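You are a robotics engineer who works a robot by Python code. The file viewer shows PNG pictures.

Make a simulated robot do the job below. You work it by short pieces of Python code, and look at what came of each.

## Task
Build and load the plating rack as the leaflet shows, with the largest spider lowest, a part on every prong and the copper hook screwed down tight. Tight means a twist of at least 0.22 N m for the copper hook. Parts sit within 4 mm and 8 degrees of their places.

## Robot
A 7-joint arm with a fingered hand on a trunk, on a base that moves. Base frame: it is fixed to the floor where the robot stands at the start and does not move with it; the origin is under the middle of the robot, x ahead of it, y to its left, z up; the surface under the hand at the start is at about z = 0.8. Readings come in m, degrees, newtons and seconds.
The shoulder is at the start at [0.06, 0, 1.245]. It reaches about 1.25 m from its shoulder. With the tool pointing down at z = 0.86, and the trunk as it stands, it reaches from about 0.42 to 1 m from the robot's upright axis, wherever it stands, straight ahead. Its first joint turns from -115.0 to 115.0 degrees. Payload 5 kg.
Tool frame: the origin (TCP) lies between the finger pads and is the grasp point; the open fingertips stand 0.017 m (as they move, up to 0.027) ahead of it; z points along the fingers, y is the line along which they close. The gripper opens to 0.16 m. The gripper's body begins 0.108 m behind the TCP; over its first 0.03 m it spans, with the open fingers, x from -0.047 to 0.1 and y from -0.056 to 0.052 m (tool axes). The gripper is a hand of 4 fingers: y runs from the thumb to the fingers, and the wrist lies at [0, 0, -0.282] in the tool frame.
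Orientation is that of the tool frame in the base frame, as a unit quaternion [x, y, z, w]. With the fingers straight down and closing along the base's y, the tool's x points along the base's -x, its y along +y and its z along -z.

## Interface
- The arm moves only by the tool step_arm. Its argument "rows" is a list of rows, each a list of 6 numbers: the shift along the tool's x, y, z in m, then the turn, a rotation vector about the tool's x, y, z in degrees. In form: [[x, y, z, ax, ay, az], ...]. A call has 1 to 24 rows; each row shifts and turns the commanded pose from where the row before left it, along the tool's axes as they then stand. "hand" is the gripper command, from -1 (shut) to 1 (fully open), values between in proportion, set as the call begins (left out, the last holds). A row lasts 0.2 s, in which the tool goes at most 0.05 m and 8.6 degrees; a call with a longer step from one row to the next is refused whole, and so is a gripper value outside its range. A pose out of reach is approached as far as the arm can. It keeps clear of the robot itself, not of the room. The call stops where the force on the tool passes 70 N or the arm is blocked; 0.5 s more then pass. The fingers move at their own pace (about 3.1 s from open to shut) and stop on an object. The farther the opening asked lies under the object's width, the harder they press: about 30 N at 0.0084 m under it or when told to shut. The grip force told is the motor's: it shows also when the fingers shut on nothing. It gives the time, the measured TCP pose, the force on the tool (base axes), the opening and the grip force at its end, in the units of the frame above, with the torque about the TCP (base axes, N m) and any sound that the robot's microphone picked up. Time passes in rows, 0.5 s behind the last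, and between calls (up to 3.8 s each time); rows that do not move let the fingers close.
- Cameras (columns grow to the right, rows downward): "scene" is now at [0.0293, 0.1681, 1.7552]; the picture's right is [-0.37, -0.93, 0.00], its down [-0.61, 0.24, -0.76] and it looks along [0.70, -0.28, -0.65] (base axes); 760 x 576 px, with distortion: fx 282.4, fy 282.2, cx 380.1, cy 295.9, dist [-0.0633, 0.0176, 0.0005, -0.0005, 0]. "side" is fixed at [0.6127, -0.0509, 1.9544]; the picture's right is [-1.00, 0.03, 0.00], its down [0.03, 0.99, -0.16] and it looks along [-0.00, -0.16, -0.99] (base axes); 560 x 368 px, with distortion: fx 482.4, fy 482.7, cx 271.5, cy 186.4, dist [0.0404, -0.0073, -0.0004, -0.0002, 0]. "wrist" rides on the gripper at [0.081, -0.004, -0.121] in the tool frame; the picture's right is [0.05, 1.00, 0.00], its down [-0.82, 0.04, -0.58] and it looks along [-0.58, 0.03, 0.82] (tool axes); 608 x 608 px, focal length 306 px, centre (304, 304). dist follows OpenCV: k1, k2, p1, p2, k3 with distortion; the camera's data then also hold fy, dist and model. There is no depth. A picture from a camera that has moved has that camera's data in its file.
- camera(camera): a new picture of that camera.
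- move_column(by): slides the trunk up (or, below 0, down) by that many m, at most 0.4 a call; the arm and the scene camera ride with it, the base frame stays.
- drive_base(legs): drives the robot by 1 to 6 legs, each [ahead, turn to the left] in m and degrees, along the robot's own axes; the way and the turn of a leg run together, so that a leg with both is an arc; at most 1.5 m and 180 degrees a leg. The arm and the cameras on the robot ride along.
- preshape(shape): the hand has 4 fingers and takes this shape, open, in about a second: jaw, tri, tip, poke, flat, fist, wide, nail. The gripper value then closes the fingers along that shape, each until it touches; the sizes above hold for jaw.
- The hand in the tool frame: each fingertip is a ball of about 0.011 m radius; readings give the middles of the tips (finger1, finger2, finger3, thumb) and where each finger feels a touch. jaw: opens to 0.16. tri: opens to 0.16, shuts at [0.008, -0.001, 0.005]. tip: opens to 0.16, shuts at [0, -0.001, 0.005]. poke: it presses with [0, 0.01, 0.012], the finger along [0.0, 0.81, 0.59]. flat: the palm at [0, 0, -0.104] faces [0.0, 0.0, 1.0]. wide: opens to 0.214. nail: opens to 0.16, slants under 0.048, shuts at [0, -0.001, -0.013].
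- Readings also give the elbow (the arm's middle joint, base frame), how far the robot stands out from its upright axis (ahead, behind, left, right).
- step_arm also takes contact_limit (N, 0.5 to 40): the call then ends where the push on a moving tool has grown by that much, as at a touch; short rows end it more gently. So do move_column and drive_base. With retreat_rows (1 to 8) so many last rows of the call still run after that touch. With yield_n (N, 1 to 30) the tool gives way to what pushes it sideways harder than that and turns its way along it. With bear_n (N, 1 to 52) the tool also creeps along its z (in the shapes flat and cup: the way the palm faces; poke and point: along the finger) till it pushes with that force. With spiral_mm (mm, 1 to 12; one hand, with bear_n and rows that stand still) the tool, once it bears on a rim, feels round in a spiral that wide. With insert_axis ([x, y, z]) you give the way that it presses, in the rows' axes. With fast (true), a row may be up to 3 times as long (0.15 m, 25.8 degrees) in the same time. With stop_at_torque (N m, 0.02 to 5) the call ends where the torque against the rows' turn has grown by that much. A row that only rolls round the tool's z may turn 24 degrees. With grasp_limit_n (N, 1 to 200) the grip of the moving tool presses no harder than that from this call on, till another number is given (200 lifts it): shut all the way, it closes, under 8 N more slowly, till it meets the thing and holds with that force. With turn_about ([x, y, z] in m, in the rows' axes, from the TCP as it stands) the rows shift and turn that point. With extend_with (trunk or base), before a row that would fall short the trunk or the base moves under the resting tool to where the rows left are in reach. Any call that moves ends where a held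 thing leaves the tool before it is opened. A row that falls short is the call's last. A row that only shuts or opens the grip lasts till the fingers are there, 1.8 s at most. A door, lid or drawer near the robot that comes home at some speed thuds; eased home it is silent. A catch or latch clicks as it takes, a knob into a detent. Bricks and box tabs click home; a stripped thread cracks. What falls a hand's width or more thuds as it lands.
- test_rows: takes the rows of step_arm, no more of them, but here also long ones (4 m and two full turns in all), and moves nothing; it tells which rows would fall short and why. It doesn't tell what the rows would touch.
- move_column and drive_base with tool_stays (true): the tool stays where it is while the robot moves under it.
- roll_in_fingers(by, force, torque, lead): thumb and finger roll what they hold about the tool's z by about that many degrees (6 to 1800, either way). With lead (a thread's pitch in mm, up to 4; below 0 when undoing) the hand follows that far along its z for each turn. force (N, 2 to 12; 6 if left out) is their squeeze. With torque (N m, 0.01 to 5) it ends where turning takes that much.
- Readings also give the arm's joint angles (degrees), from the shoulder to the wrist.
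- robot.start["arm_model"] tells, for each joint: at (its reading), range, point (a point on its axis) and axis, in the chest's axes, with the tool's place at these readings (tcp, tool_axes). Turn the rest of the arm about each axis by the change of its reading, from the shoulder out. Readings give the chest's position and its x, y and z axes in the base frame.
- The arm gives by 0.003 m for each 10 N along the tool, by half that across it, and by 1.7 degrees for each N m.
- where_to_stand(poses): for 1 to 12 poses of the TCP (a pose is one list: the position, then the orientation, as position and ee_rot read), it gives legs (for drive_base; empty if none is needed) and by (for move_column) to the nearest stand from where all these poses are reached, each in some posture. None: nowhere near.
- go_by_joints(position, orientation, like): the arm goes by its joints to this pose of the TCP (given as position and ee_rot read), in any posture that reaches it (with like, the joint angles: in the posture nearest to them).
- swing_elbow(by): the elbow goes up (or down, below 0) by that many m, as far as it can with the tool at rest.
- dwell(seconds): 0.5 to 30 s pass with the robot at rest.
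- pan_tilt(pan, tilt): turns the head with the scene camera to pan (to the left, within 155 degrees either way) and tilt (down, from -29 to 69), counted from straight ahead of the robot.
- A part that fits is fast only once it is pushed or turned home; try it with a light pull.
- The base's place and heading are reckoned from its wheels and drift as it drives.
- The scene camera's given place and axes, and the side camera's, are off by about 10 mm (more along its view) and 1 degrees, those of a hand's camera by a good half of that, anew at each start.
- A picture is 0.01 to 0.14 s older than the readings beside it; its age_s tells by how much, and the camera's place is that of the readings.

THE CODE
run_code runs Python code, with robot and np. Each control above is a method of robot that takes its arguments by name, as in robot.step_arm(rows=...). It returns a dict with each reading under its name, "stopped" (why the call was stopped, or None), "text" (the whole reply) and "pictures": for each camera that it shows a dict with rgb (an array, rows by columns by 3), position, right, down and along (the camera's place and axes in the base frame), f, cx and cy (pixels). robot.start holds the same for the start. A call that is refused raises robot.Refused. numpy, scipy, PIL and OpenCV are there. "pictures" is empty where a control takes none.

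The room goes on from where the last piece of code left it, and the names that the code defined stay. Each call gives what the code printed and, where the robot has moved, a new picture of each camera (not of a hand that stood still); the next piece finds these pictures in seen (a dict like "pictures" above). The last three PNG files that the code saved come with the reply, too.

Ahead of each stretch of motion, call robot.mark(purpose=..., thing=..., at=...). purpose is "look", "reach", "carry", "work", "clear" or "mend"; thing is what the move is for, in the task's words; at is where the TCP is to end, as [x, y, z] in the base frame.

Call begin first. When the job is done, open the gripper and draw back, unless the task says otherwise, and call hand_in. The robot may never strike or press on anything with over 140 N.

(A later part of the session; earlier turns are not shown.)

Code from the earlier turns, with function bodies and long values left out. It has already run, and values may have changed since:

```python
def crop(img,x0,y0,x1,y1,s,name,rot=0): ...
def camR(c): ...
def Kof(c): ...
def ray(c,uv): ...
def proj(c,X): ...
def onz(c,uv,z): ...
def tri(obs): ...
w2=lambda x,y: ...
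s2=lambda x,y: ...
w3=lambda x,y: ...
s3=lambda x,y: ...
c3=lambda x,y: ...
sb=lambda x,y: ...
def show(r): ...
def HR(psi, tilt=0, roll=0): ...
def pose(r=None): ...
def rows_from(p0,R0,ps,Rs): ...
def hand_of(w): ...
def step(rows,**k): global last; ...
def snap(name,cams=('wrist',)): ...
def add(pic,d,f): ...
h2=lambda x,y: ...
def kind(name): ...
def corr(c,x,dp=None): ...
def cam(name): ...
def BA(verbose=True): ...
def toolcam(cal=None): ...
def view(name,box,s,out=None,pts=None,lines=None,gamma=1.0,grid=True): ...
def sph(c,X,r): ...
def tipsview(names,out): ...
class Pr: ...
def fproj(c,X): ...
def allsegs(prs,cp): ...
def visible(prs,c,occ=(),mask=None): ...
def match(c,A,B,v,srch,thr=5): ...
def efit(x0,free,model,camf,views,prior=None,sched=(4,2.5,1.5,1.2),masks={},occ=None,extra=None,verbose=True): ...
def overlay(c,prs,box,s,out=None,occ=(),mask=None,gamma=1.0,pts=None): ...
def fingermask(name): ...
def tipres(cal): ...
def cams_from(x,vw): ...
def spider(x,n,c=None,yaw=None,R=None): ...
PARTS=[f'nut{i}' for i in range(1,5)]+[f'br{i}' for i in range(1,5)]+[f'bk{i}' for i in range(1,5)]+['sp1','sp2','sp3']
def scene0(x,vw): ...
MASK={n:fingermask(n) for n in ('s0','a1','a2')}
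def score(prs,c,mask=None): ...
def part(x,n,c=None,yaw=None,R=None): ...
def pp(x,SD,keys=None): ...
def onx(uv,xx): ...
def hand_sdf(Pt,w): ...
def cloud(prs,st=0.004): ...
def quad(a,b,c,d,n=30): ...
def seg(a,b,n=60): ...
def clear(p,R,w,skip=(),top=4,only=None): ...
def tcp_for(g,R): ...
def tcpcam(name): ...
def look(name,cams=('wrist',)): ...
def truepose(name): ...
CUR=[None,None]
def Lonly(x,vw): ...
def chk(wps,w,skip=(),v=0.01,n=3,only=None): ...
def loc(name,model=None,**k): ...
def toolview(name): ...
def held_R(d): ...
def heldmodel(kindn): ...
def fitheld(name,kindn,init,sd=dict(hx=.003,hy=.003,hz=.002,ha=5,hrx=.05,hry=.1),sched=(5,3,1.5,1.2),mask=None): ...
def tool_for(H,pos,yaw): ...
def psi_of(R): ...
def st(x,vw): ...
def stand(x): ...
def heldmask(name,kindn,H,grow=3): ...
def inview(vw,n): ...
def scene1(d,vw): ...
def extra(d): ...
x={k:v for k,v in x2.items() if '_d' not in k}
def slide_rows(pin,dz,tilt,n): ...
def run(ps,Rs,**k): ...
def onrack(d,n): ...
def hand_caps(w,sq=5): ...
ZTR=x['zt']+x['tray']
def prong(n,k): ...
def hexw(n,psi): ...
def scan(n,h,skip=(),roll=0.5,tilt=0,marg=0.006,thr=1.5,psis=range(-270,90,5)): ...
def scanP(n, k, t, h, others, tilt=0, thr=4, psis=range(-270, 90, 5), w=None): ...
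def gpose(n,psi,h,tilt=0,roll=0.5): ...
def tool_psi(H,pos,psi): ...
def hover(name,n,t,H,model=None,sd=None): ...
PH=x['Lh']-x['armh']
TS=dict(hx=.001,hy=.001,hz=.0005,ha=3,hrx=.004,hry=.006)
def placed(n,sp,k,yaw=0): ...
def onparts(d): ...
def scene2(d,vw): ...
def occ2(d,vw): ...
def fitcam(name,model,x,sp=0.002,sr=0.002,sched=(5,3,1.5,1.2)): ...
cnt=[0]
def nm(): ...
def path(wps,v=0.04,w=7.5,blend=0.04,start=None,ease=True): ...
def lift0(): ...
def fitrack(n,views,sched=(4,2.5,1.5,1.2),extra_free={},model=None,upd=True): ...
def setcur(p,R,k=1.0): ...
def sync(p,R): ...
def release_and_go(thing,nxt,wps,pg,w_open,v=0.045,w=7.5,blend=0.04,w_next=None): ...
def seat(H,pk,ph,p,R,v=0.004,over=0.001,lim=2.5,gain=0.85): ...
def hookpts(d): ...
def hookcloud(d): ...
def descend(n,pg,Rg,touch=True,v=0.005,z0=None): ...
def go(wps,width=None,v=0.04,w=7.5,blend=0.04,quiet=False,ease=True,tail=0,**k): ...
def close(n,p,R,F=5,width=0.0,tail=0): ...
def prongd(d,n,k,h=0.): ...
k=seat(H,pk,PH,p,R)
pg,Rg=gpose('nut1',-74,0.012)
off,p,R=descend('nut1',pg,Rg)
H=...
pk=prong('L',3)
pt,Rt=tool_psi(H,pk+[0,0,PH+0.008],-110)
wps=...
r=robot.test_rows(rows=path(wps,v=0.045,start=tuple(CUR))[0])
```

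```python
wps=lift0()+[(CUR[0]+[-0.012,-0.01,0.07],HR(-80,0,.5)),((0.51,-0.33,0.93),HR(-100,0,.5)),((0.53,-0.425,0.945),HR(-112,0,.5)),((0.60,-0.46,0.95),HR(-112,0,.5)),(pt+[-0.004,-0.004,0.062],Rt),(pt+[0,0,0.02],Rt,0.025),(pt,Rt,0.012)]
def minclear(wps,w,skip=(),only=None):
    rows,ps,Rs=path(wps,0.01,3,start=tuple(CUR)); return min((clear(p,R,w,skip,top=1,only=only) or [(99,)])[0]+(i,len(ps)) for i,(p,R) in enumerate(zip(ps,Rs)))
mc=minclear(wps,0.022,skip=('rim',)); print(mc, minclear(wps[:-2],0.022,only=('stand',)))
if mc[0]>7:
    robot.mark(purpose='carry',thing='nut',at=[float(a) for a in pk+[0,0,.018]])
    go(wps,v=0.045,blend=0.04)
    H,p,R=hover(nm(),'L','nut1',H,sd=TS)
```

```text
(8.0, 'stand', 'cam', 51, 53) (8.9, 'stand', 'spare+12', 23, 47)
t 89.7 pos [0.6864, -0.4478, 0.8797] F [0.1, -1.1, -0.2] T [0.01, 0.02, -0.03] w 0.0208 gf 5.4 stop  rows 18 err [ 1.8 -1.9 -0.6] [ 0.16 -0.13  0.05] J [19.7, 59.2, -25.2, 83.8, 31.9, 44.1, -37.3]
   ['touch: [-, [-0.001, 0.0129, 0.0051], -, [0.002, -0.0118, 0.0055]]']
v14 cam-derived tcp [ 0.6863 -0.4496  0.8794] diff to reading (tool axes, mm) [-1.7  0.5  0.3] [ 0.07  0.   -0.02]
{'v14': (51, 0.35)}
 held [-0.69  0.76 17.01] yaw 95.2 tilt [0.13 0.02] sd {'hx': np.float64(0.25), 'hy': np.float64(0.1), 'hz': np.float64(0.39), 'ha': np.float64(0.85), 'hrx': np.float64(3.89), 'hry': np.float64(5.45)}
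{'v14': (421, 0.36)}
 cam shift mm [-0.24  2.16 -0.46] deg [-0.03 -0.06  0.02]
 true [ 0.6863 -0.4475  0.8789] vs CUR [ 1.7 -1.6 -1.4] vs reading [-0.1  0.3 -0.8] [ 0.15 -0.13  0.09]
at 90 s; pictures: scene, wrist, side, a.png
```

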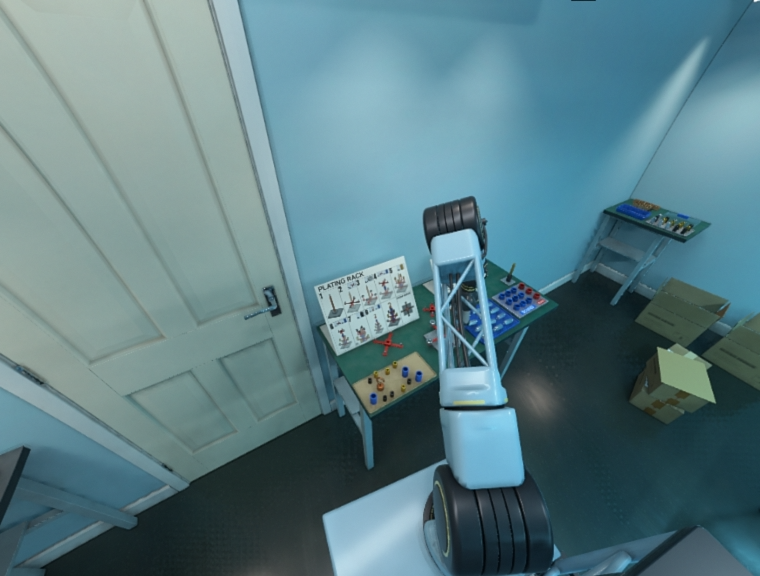

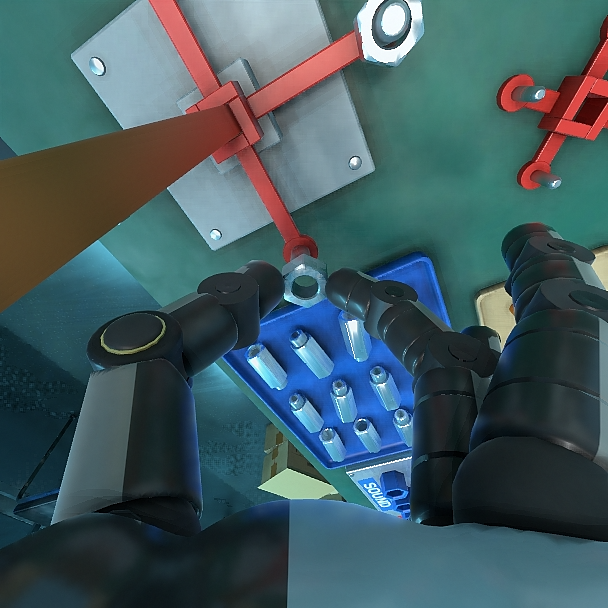

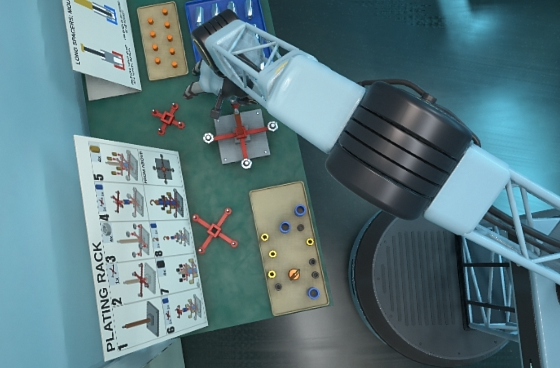

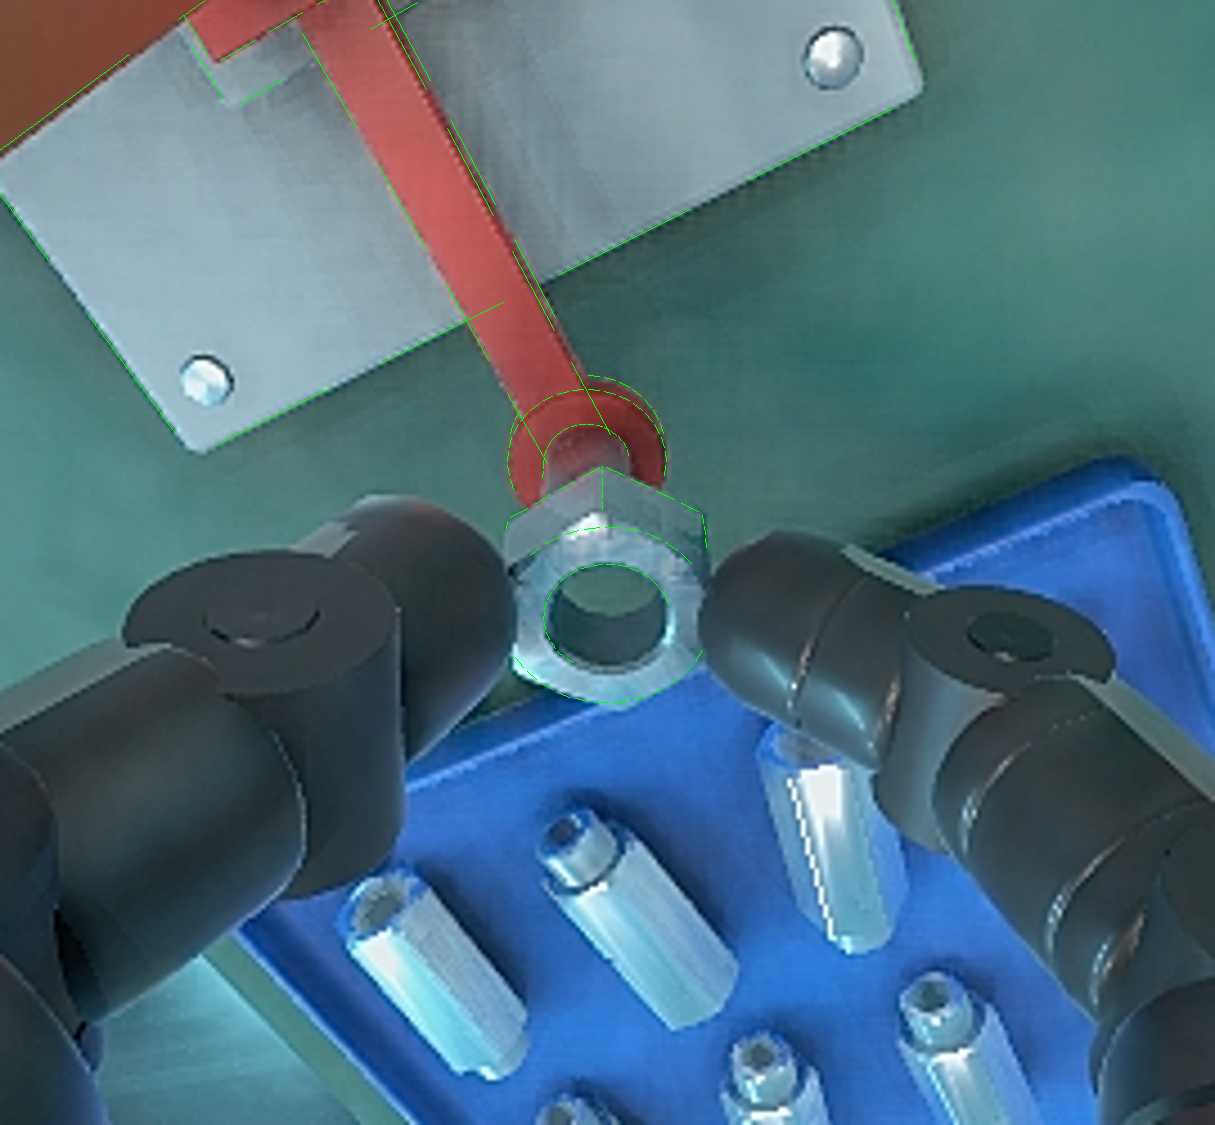

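```python
k=f'v{cnt[0]}'
d,SD=fitrack('L',[k],extra_free=dict(Lrx=.02,Lry=.02)); p,R=truepose(k)
pk=prongd(d,'L',3,PH)-[0,0,PH]; print(pk,prong('L',3),p)
k=seat(H,pk,PH,p,R,gain=0.75)
```

```text
{'v14': (425, 0.32)}
Lx 671.44±0.10; Ly -370.42±0.07; Lz 831.68±0.23; La 9.43±0.05; Lrx -5.72±2.70; Lry 16.69±6.28
[ 0.6846 -0.4473  0.8366] [ 0.6842 -0.4474  0.8355] [ 0.6862 -0.4473  0.8792]
correction mm [ -2.2   1.  -25.6]
t 91.9 pos [0.6835, -0.4457, 0.8532] F [0.0, -0.6, 1.2] T [0.02, 0.02, 0.01] w 0.0208 gf 4.6 stop  rows 9 err [-1.1  0.9  0.6] [ 0.14 -0.11  0.03] J [20.2, 60.9, -24.1, 83.7, 32.3, 42.2, -37.6]
   ['touch: [-, [-0.0013, 0.0126, 0.0066], -, [0.0021, -0.0119, 0.0058]]']
v15 cam-derived tcp [ 0.6838 -0.447   0.8543] diff to reading (tool axes, mm) [-1.1  0.8 -1.1] [ 0.08 -0.09 -0.1 ]
at 92 s; pictures: scene, wrist, side, a.png
```

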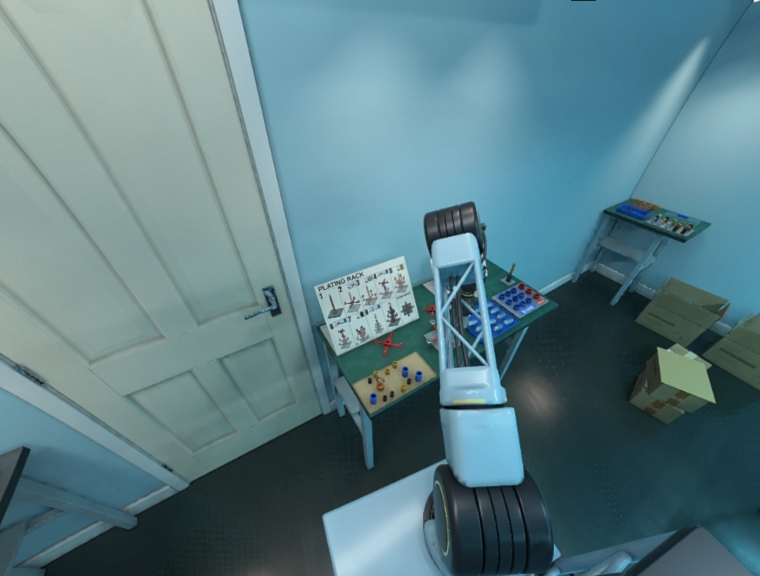

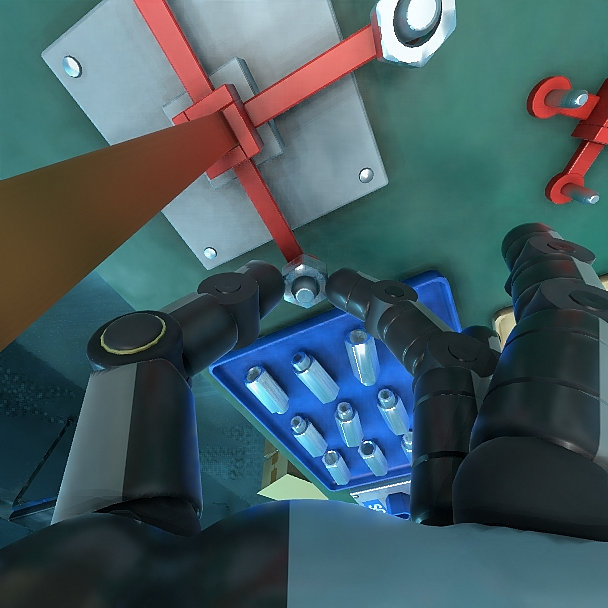

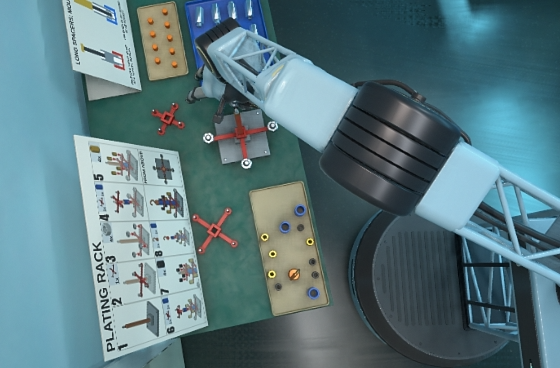

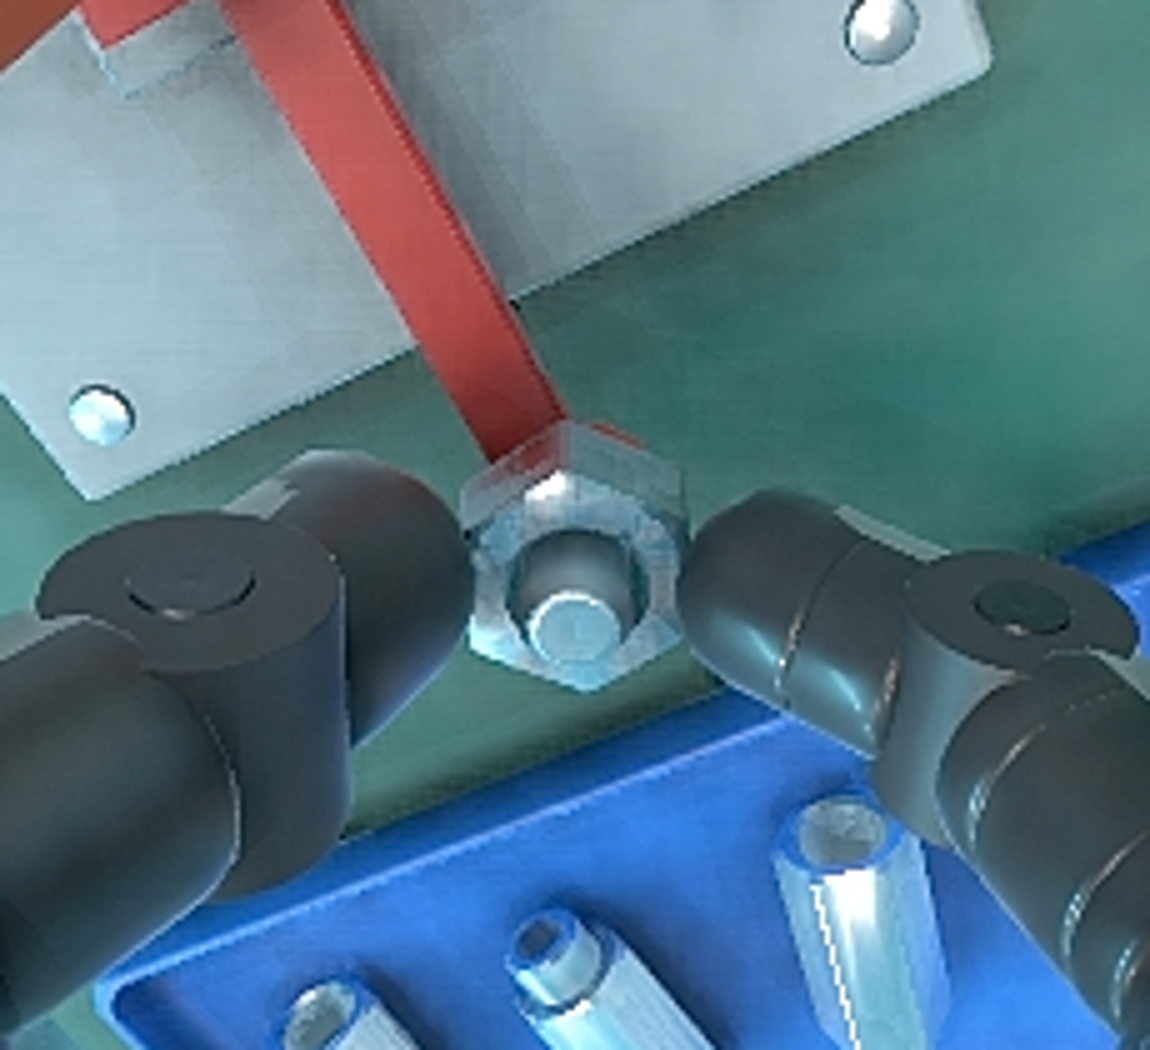

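```python
MASK[k]|=heldmask(k,'nut1',H); placed('nut1','L',3,H['ha']-110)
d,SD=fitrack('L',[k],extra_free=dict(Lrx=.02,Lry=.02)); sync(*truepose(k))
SQ=[10]
for n in ('sp1','sp2','sp3'): scan(n,0.032,tilt=31,roll=2,thr=4,marg=0.008,psis=range(-190,70,10))
SQ=[5]
for gone in ('sp1','sp2'):
    print('brass without',gone)
    for n in PARTS[4:8]: scan(n,0.020,skip=['M',gone,'rim'],thr=4,psis=range(-200,80,10))
print('black, sp3 left')
for n in PARTS[8:12]: scan(n,0.015,skip=PARTS[4:8]+['M','sp1','sp2','rim'],thr=2,psis=range(-200,80,10))
print('black, sp1 left')
for n in PARTS[8:12]: scan(n,0.015,skip=PARTS[4:8]+['M','sp3','sp2','rim'],thr=2,psis=range(-200,80,10))
```

```text
{'v15': (316, 0.38)}
Lx 671.53±0.09; Ly -370.62±0.09; Lz 830.98±0.23; La 9.82±0.06; Lrx -9.81±4.19; Lry 8.76±5.37
sp1 -150(0):5.9 bk1/thumb2 | -140(0):4.5 rim/spareD+12 | -130(0):11.0 rim/spareD+12 | -120(0):11.9 rim/spareC+12 | -110(0):10.3 rim/spareD+12 | -100(0):6.3 hook/cam | -90(0):7.9 hook/cam | 20(0):4.3 bk1/fnail | 30(0):6.1 bk1/fnail | 40(0):8.5 bk1/fnail | 50(0):12.4 bk1/fnail | 60(0):16.1 rim/fnail
sp2 -190(0):5.5 rim/spareD+12 | -180(0):5.5 rim/spareD+12 | -170(0):6.8 rim/spareD+12 | -160(0):10.3 rim/spareD+12 | -150(0):7.6 rim/spareD+12 | -140(0):4.3 rim/spareD+12 | -130(0):4.9 bk1/tnail | 50(0):9.9 rim/spareD+12 | 60(0):7.2 bk1/fin2
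sp3 -100(0):4.3 rim/spareD+12 | -90(0):4.3 rim/spareD+12 | -80(0):5.0 rim/spareD+12 | -70(0):5.2 rim/spareD+12 | -60(0):11.1 bk3/tnail | -50(0):6.7 bk3/tnail | 10(0):4.1 bk3/thumb2 | 20(0):7.0 bk3/thumb2 | 30(0):8.1 hook/thumb1
brass without sp1
br1 -190(6):5.2 bk2/thumb2 | -100(-24):4.7 br2/spareC+12 | 70(26):6.1 sp2/thumb1
br2 -200(-25):10.1 br3/thumb2 | -190(-15):6.0 br3/thumb2 | -120(-5):7.2 br3/thumb2 | -110(5):10.4 sp2/thumb1 | -100(15):4.6 sp2/thumb1 | -30(25):5.5 sp2/thumb1 | -20(-25):11.2 br3/fin2
br3 -110(16):7.2 hook/thumb0 | -100(26):15.6 hook/thumb0 | -90(-24):21.0 br2/fin2 | -80(-14):24.9 br2/fin2 | -70(-4):22.1 sp2/thumb1 | -60(6):16.2 sp2/thumb1 | -50(16):11.0 sp2/thumb1 | -40(26):6.5 sp2/thumb1 | -30(-24):4.6 sp2/thumb1
br4 -60(18):8.2 hook/thumb1 | -50(28):12.9 hook/thumb2 | -40(-22):8.9 br3/thumb2 | -30(-12):4.9 br3/thumb2
brass without sp2
br1 -190(6):5.2 bk2/thumb2 | -100(-24):4.7 br2/spareC+12 | 70(26):7.3 bk1/thumb2
br2 -200(-25):8.0 sp1/spareC-12 | -190(-15):6.0 br3/thumb2 | -120(-5):7.2 br3/thumb2 | -110(5):11.4 br3/thumb2 | -100(15):15.8 br3/thumb2 | -90(25):20.1 br3/thumb2 | -80(-25):24.0 br3/thumb2 | -70(-15):27.6 br3/thumb2 | -60(-5):28.4 br3/fin2 | -50(5):24.8 br3/fin2 | -40(15):21.0 br3/fin2 | -30(25):16.4 br3/fin2 | -20(-25):11.2 br3/fin2
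br3 -110(16):7.2 hook/thumb0 | -100(26):15.6 hook/thumb0 | -90(-24):21.0 br2/fin2 | -80(-14):24.9 br2/fin2 | -70(-4):24.1 br4/fin2 | -60(6):20.1 br4/fin2 | -50(16):15.6 br4/fin2 | -40(26):10.4 br4/fin2 | -30(-24):5.0 br4/fin2
br4 -60(18):8.2 hook/thumb1 | -50(28):12.9 hook/thumb2 | -40(-22):8.9 br3/thumb2 | -30(-12):4.9 br3/thumb2
black, sp3 left
bk1 -200(0):27.4 hook/thumb0 | -190(0):24.2 hook/thumb0 | -180(0):24.2 hook/thumb0 | -170(0):28.0 hook/thumb0 | -160(0):31.5 bk2/thumb1 | -150(0):33.1 bk2/thumb1 | -140(0):36.4 bk2/thumb1 | -130(0):40.5 bk2/thumb1 | -120(0):45.3 bk2/thumb1 | -110(0):50.6 bk2/thumb1 | -100(0):56.2 bk2/thumb1 | -90(0):59.1 hook/cam | -80(0):62.2 hook/spareC+10 | -70(0):50.3 hook/spareC+10 | -60(0):37.3 hook/spareC+10 | -50(0):20.6 hook/spareC+12 | -40(0):2.3 hook/spareC+12 | 50(0):19.6 bk2/spareC-12 | 60(0):31.9 bk2/spareC-12 | 70(0):44.9 bk2/spareC-12
bk2 -120(0):4.8 bk3/thumb2 | -110(0):8.6 bk3/thumb2 | -100(0):10.5 hook/fin1 | -90(0):3.8 hook/fin1 | -30(0):2.4 bk3/fin2 | 50(0):2.8 bk3/fin2 | 60(0):6.9 bk3/fin2 | 70(0):10.6 bk3/fin2
bk3 -60(0):2.5 bk4/spareC-12 | -50(0):3.6 sp3/fin1
bk4 -200(0):4.0 hook/fin2 | -190(0):8.2 bk1/spare-12 | -180(0):14.4 hook/fin2 | -170(0):18.4 hook/fin2 | -160(0):22.1 hook/fin2 | -150(0):25.7 hook/fin2 | -140(0):25.1 hook/thumb2 | -130(0):21.4 hook/thumb2 | -120(0):17.4 hook/thumb1 | -110(0):12.1 hook/thumb1 | -100(0):6.7 hook/thumb1 | -20(0):3.8 hook/thumb1 | -10(0):8.2 hook/thumb2 | 0(0):12.4 hook/thumb2 | 10(0):16.3 hook/thumb2 | 20(0):20.1 hook/thumb2 | 30(0):23.7 hook/thumb2 | 40(0):13.7 sp3/spareC+11 | 50(0):3.2 sp3/spareC+11
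black, sp1 left
bk1 -130(0):7.4 sp1/fin2 | -120(0):11.9 sp1/fin2 | -110(0):15.8 sp1/fin2 | -100(0):19.5 sp1/fin2 | -90(0):22.4 sp1/thumb2 | -80(0):18.8 sp1/thumb2 | -70(0):15.1 sp1/thumb2 | -60(0):11.3 sp1/thumb2 | -50(0):6.6 sp1/thumb1 | 50(0):4.1 sp1/thumb1 | 60(0):9.5 sp1/thumb1 | 70(0):13.8 sp1/thumb2
bk2 -120(0):4.8 bk3/thumb2 | -110(0):8.6 bk3/thumb2 | -100(0):10.5 hook/fin1 | -90(0):3.8 hook/fin1 | -30(0):2.4 bk3/fin2 | 50(0):2.8 bk3/fin2 | 60(0):6.9 bk3/fin2 | 70(0):10.6 bk3/fin2
bk3 -60(0):2.5 bk4/spareC-12 | -50(0):6.4 bk4/spareC-12 | -40(0):4.7 bk2/thumb2
bk4 -200(0):4.0 hook/fin2 | -190(0):8.2 bk1/spare-12 | -180(0):14.4 hook/fin2 | -170(0):18.4 hook/fin2 | -160(0):22.1 hook/fin2 | -150(0):25.7 hook/fin2 | -140(0):25.1 hook/thumb2 | -130(0):21.4 hook/thumb2 | -120(0):17.4 hook/thumb1 | -110(0):12.1 hook/thumb1 | -100(0):6.7 hook/thumb1 | -20(0):3.8 hook/thumb1 | -10(0):8.2 hook/thumb2 | 0(0):12.4 hook/thumb2 | 10(0):16.3 hook/thumb2 | 20(0):20.1 hook/thumb2 | 30(0):23.7 hook/thumb2 | 40(0):27.1 hook/fin2 | 50(0):23.4 hook/fin2 | 60(0):19.6 hook/fin2 | 70(0):15.3 hook/fin2
at 92 s; pictures: none, as the robot has not moved
```

```python
SQ=[10]
pg,Rg=gpose('sp3',-60,0.032,tilt=31,roll=2)
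c=CUR[0]
wps=[(c+[0,-0.001,0.03],CUR[1],0.025),(c+[-0.006,-0.007,0.09],CUR[1]),((0.60,-0.465,0.96),HR(-112,0,.5)),((0.53,-0.425,0.96),HR(-110,0,.5)),((0.505,-0.32,0.96),HR(-98,5,.5)),(pg+[0,-0.05,0.11],HR(-64,29,2)),(pg+[0,0,0.085],Rg),(pg+[0,0,0.04],Rg,0.02)]
chk(wps,0.034,n=5); print([clear(pg+[0,0,dz],Rg,0.034,skip=('sp3',),top=3) for dz in (0,.02)])
r=robot.test_rows(rows=path(wps+[(pg,Rg)],v=0.048,start=tuple(CUR))[0]); print(r['text'].split('\n')[0])
```

```text
clear [(5.8, 'nut1', 'fin2', '1/76'), (7.5, 'stand', 'cam', '1/76'), (10.7, 'L', 'fin2', '1/76'), (20.3, 'other', 'spareD-12', '1/76'), (24.7, 'sp3', 'tnail', '76/76')]
[[(11.2, 'bk3', 'tnail'), (13.1, 'rim', 'tnail'), (34.7, 'bk4', 'spareD-12')], [(25.9, 'bk3', 'tnail'), (29.8, 'rim', 'spareD+12'), (39.6, 'hook', 'fnail')]]
every row is in reach
at 92 s; pictures: scene, wrist, side
```

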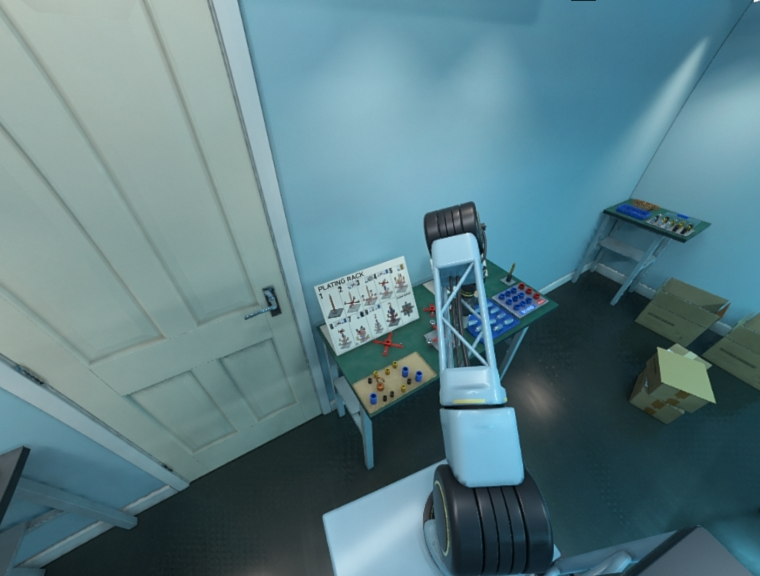

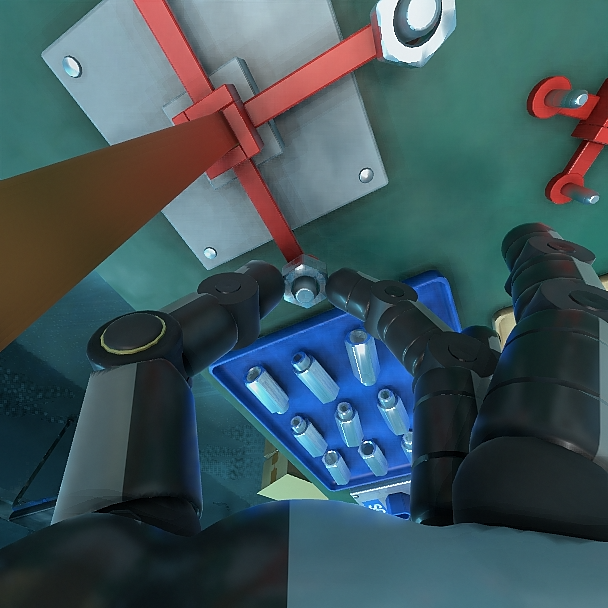

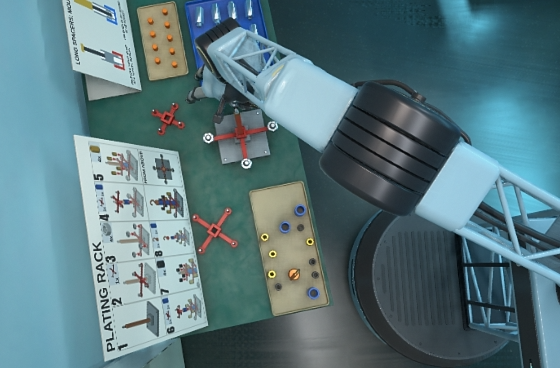

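```python
n=release_and_go('nut','spacer',wps,pg,0.036,v=0.048)
```

```text
released: w 0.0354 F [-1.0, -0.4, -0.4] None []
t 98.4 pos [0.5137, 0.0139, 0.8816] F [0.4, 0.6, 0.2] T [0.04, -0.02, 0.01] w 0.0357 gf 0.1 stop  rows 19 err [0.2 0.9 0. ] [-0.13  0.04  0.05] J [-54.7, 51.0, -36.9, 139.5, 28.1, -7.0, -27.6]
v16 cam-derived tcp [0.5143 0.013  0.8817] diff to reading (tool axes, mm) [-0.9  0.   0.5] [-0.07 -0.14  0.09]
{'v16': (1204, 0.32)}
 cam shift mm [-1.03  0.15 -0.47] deg [ 0.01 -0.06  0.05]
 true [0.5134 0.0132 0.8812] vs CUR [-0.1  0.3 -0.3] [-0.18 -0.17  0.05]
at 98 s; pictures: scene, wrist, side, a.png
```

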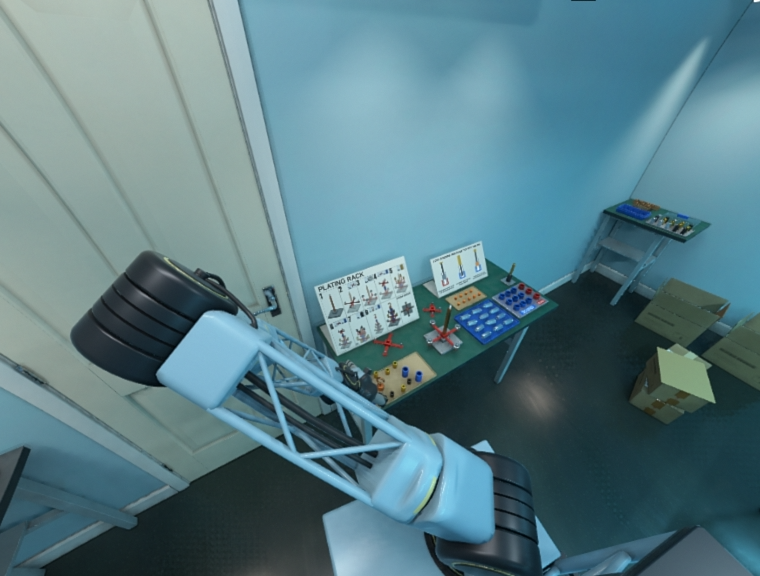

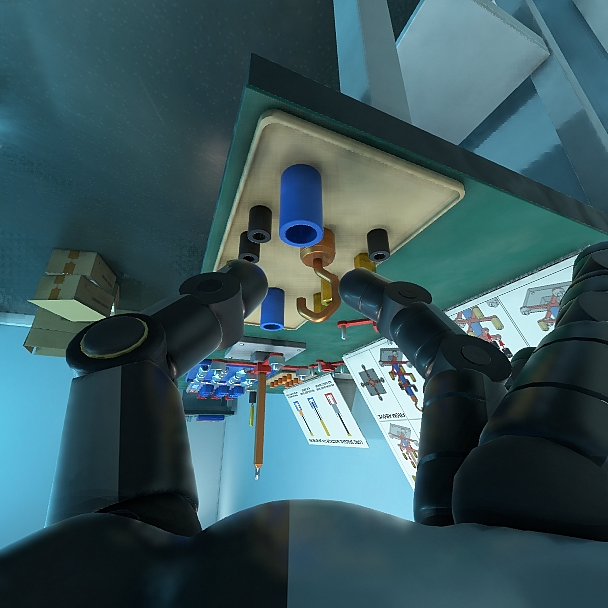

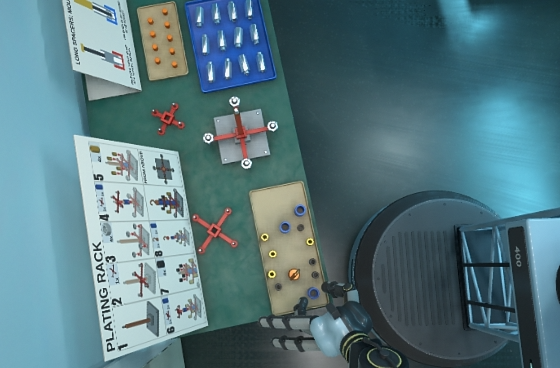

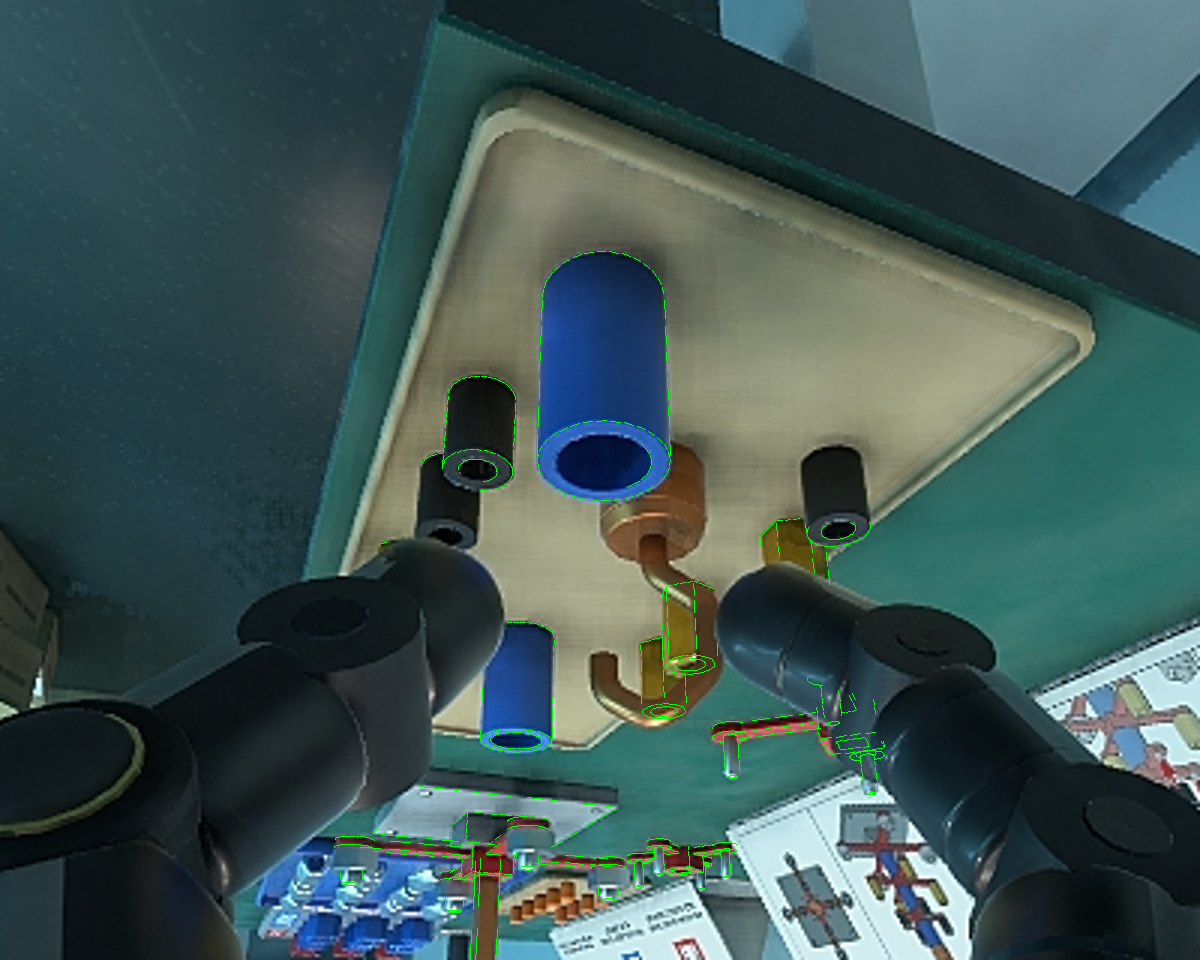

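```python
go([(pg+[0,0,0.016],Rg,0.014),(pg,Rg,0.007)],blend=0.004)
k=nm(); p,R=loc(k,scene2); off=R.inv().apply(np.array([x['sp3x'],x['sp3y'],ZTR+0.032])-p); print('pinch point in tool',off*1e3)
if abs(off[0])<0.0018 and abs(off[1]+.001)<0.0025: H=close('sp3',p,R,F=6,tail=1)
```

```text
t 100.0 pos [0.5117, 0.0129, 0.8424] F [0.3, -0.6, 1.1] T [0.01, -0.02, 0.01] w 0.0357 gf 0.2 stop  rows 6 err [-1.8 -0.1  0.8] [-0.14 -0.2   0.1 ] J [-51.1, 55.3, -32.2, 138.0, 28.2, -11.1, -25.7]
v17 cam-derived tcp [0.5126 0.0115 0.8416] diff to reading (tool axes, mm) [-1.   0.1  1.6] [0.1  0.07 0.08]
{'v17': (1312, 0.33)}
 cam shift mm [-1.32  0.22 -0.18] deg [-0.05 -0.03  0.08]
 true [0.5115 0.0118 0.8415] vs CUR [-2.  -1.2 -0. ] [-0.15 -0.15  0.06]
pinch point in tool [0.0738 1.3374 5.0409]
t 101.7 pos [0.5117, 0.0131, 0.842] F [-0.1, -0.2, -1.1] T [-0.01, 0.0, 0.03] w 0.0196 gf 6.0 stop  rows 2 err [-1.8  0.1  0.4] [-0.13  0.04  0.05] J [-51.1, 55.3, -32.1, 138.0, 28.2, -11.0, -25.7]
   ['mean force: [-0.1, 0.31, 0.0]', 'touch: [-, [0.0019, 0.0119, 0.0048], -, [-0.001, -0.0114, 0.0052]]']
[[0.0303, 0.1091, -0.0031], [-0.0002, 0.019, 0.006], [-0.0302, 0.1084, -0.0029], [0.0002, -0.0237, 0.0038]]
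v18 cam-derived tcp [0.5127 0.0118 0.8412] diff to reading (tool axes, mm) [-1.   0.2  1.5] [-0.09 -0.03  0.14]
{'v18': (43, 0.25)}
 held [16.19 -0.97 31.98] yaw 60.5 tilt [ 2.06 31.31] sd {'hx': np.float64(0.16), 'hy': np.float64(0.09), 'hz': np.float64(0.28), 'ha': np.float64(3.0), 'hrx': np.float64(3.43), 'hry': np.float64(4.63)}
at 102 s; pictures: scene, wrist, side, a.png
```

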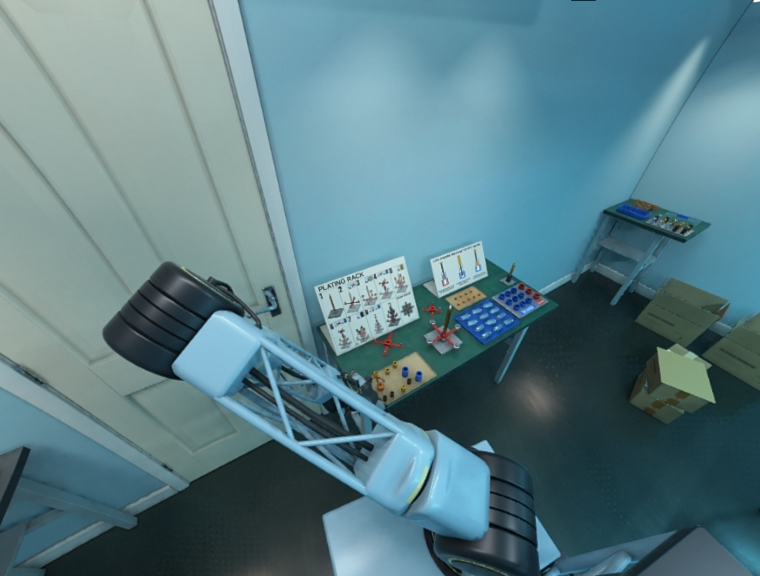

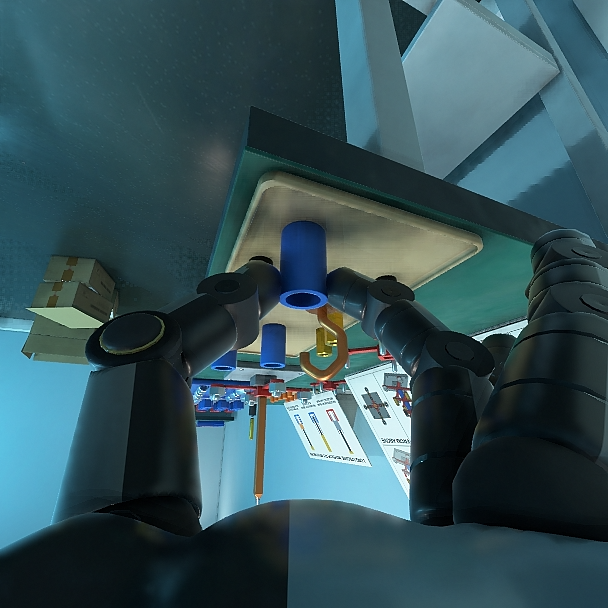

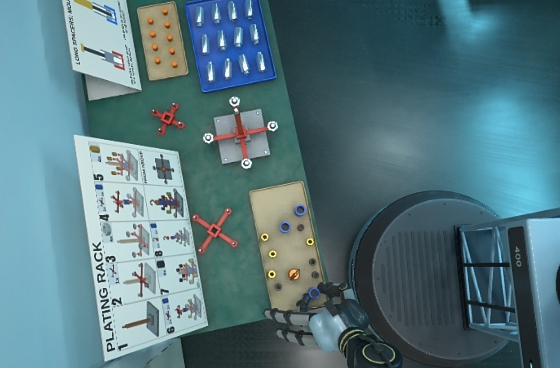

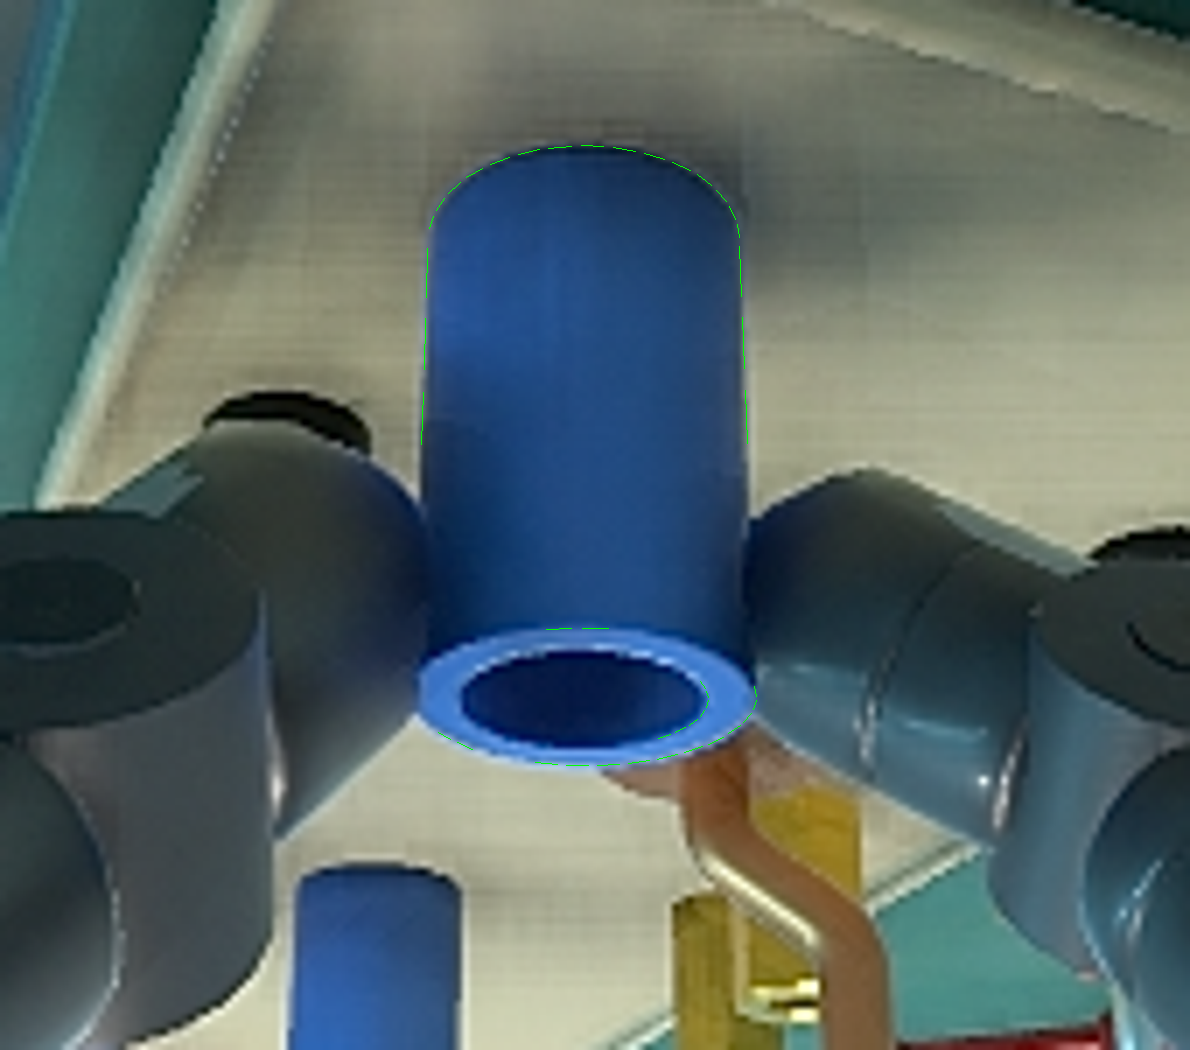

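```python
SQ=[10]; ztop=x['zt']+x['sh']; PXY=np.array([x['px'],x['py'],0.])
pt,Rt=tool_psi(H,PXY+[0,0,ztop+0.008],-40)
print(pt,[clear(pt-[0,0,dz],Rt,0.022,top=2) for dz in (.1,.14,.16,.175)])
wps=[(CUR[0]+[0,0,0.02],CUR[1],0.014),(CUR[0]+[0.003,-0.005,0.10],CUR[1]),((0.60,-0.20,1.075),HR(-48,31,2)),(pt+[-0.004,0.012,0.018],Rt),(pt,Rt,0.012)]
mc=minclear(wps,0.022); print(mc)
robot.mark(purpose='carry',thing='spacer',at=[x['px'],x['py'],0.883])
go(wps,v=0.045,blend=0.05)
H,p,R=hover(nm(),'L','sp3',H,sd=dict(hx=.002,hy=.002,hz=.001,ha=1,hrx=.02,hry=.05))
```

```text
[ 0.669  -0.3687  1.057 ] [[(3.3, 'stand', 'fin2'), (85.5, 'L', 'spareD+12')], [(3.3, 'stand', 'fin2'), (51.1, 'L', 'tnail')], [(3.3, 'stand', 'fin2'), (31.5, 'L', 'tnail')], [(3.2, 'stand', 'fin2'), (17.3, 'L', 'tnail')]]
(13.8, 'bk3', 'tnail', 0, 57)
t 106.1 pos [0.6676, -0.3705, 1.0573] F [0.3, 0.1, 0.7] T [-0.03, 0.0, -0.01] w 0.0197 gf 5.9 stop  rows 17 err [-1.4 -1.8  0.3] [ 0.14 -0.06 -0.07] J [24.9, 29.0, -6.5, 118.2, 7.8, 1.7, -88.0]
   ['touch: [-, [0.0017, 0.0114, 0.0048], -, [-0.0011, -0.0124, 0.0041]]']
v19 cam-derived tcp [ 0.6682 -0.3722  1.0564] diff to reading (tool axes, mm) [-0.9 -0.9  1.5] [-0.05 -0.04  0.05]
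{'v19': (55, 0.13)}
 held [16.47 -0.7  31.75] yaw 60.5 tilt [ 1.36 30.86] sd {'hx': np.float64(0.18), 'hy': np.float64(0.1), 'hz': np.float64(0.3), 'ha': np.float64(1.0), 'hrx': np.float64(4.46), 'hry': np.float64(4.99)}
{'v19': (654, 0.22)}
 cam shift mm [-0.66  1.31  0.11] deg [-0.12 -0.06  0.04]
 true [ 0.6677 -0.3709  1.0568] vs CUR [-1.3 -2.2 -0.2] vs reading [ 0.1 -0.4 -0.5] [ 0.05 -0.2  -0.04]
at 106 s; pictures: scene, wrist, side, a.png
```

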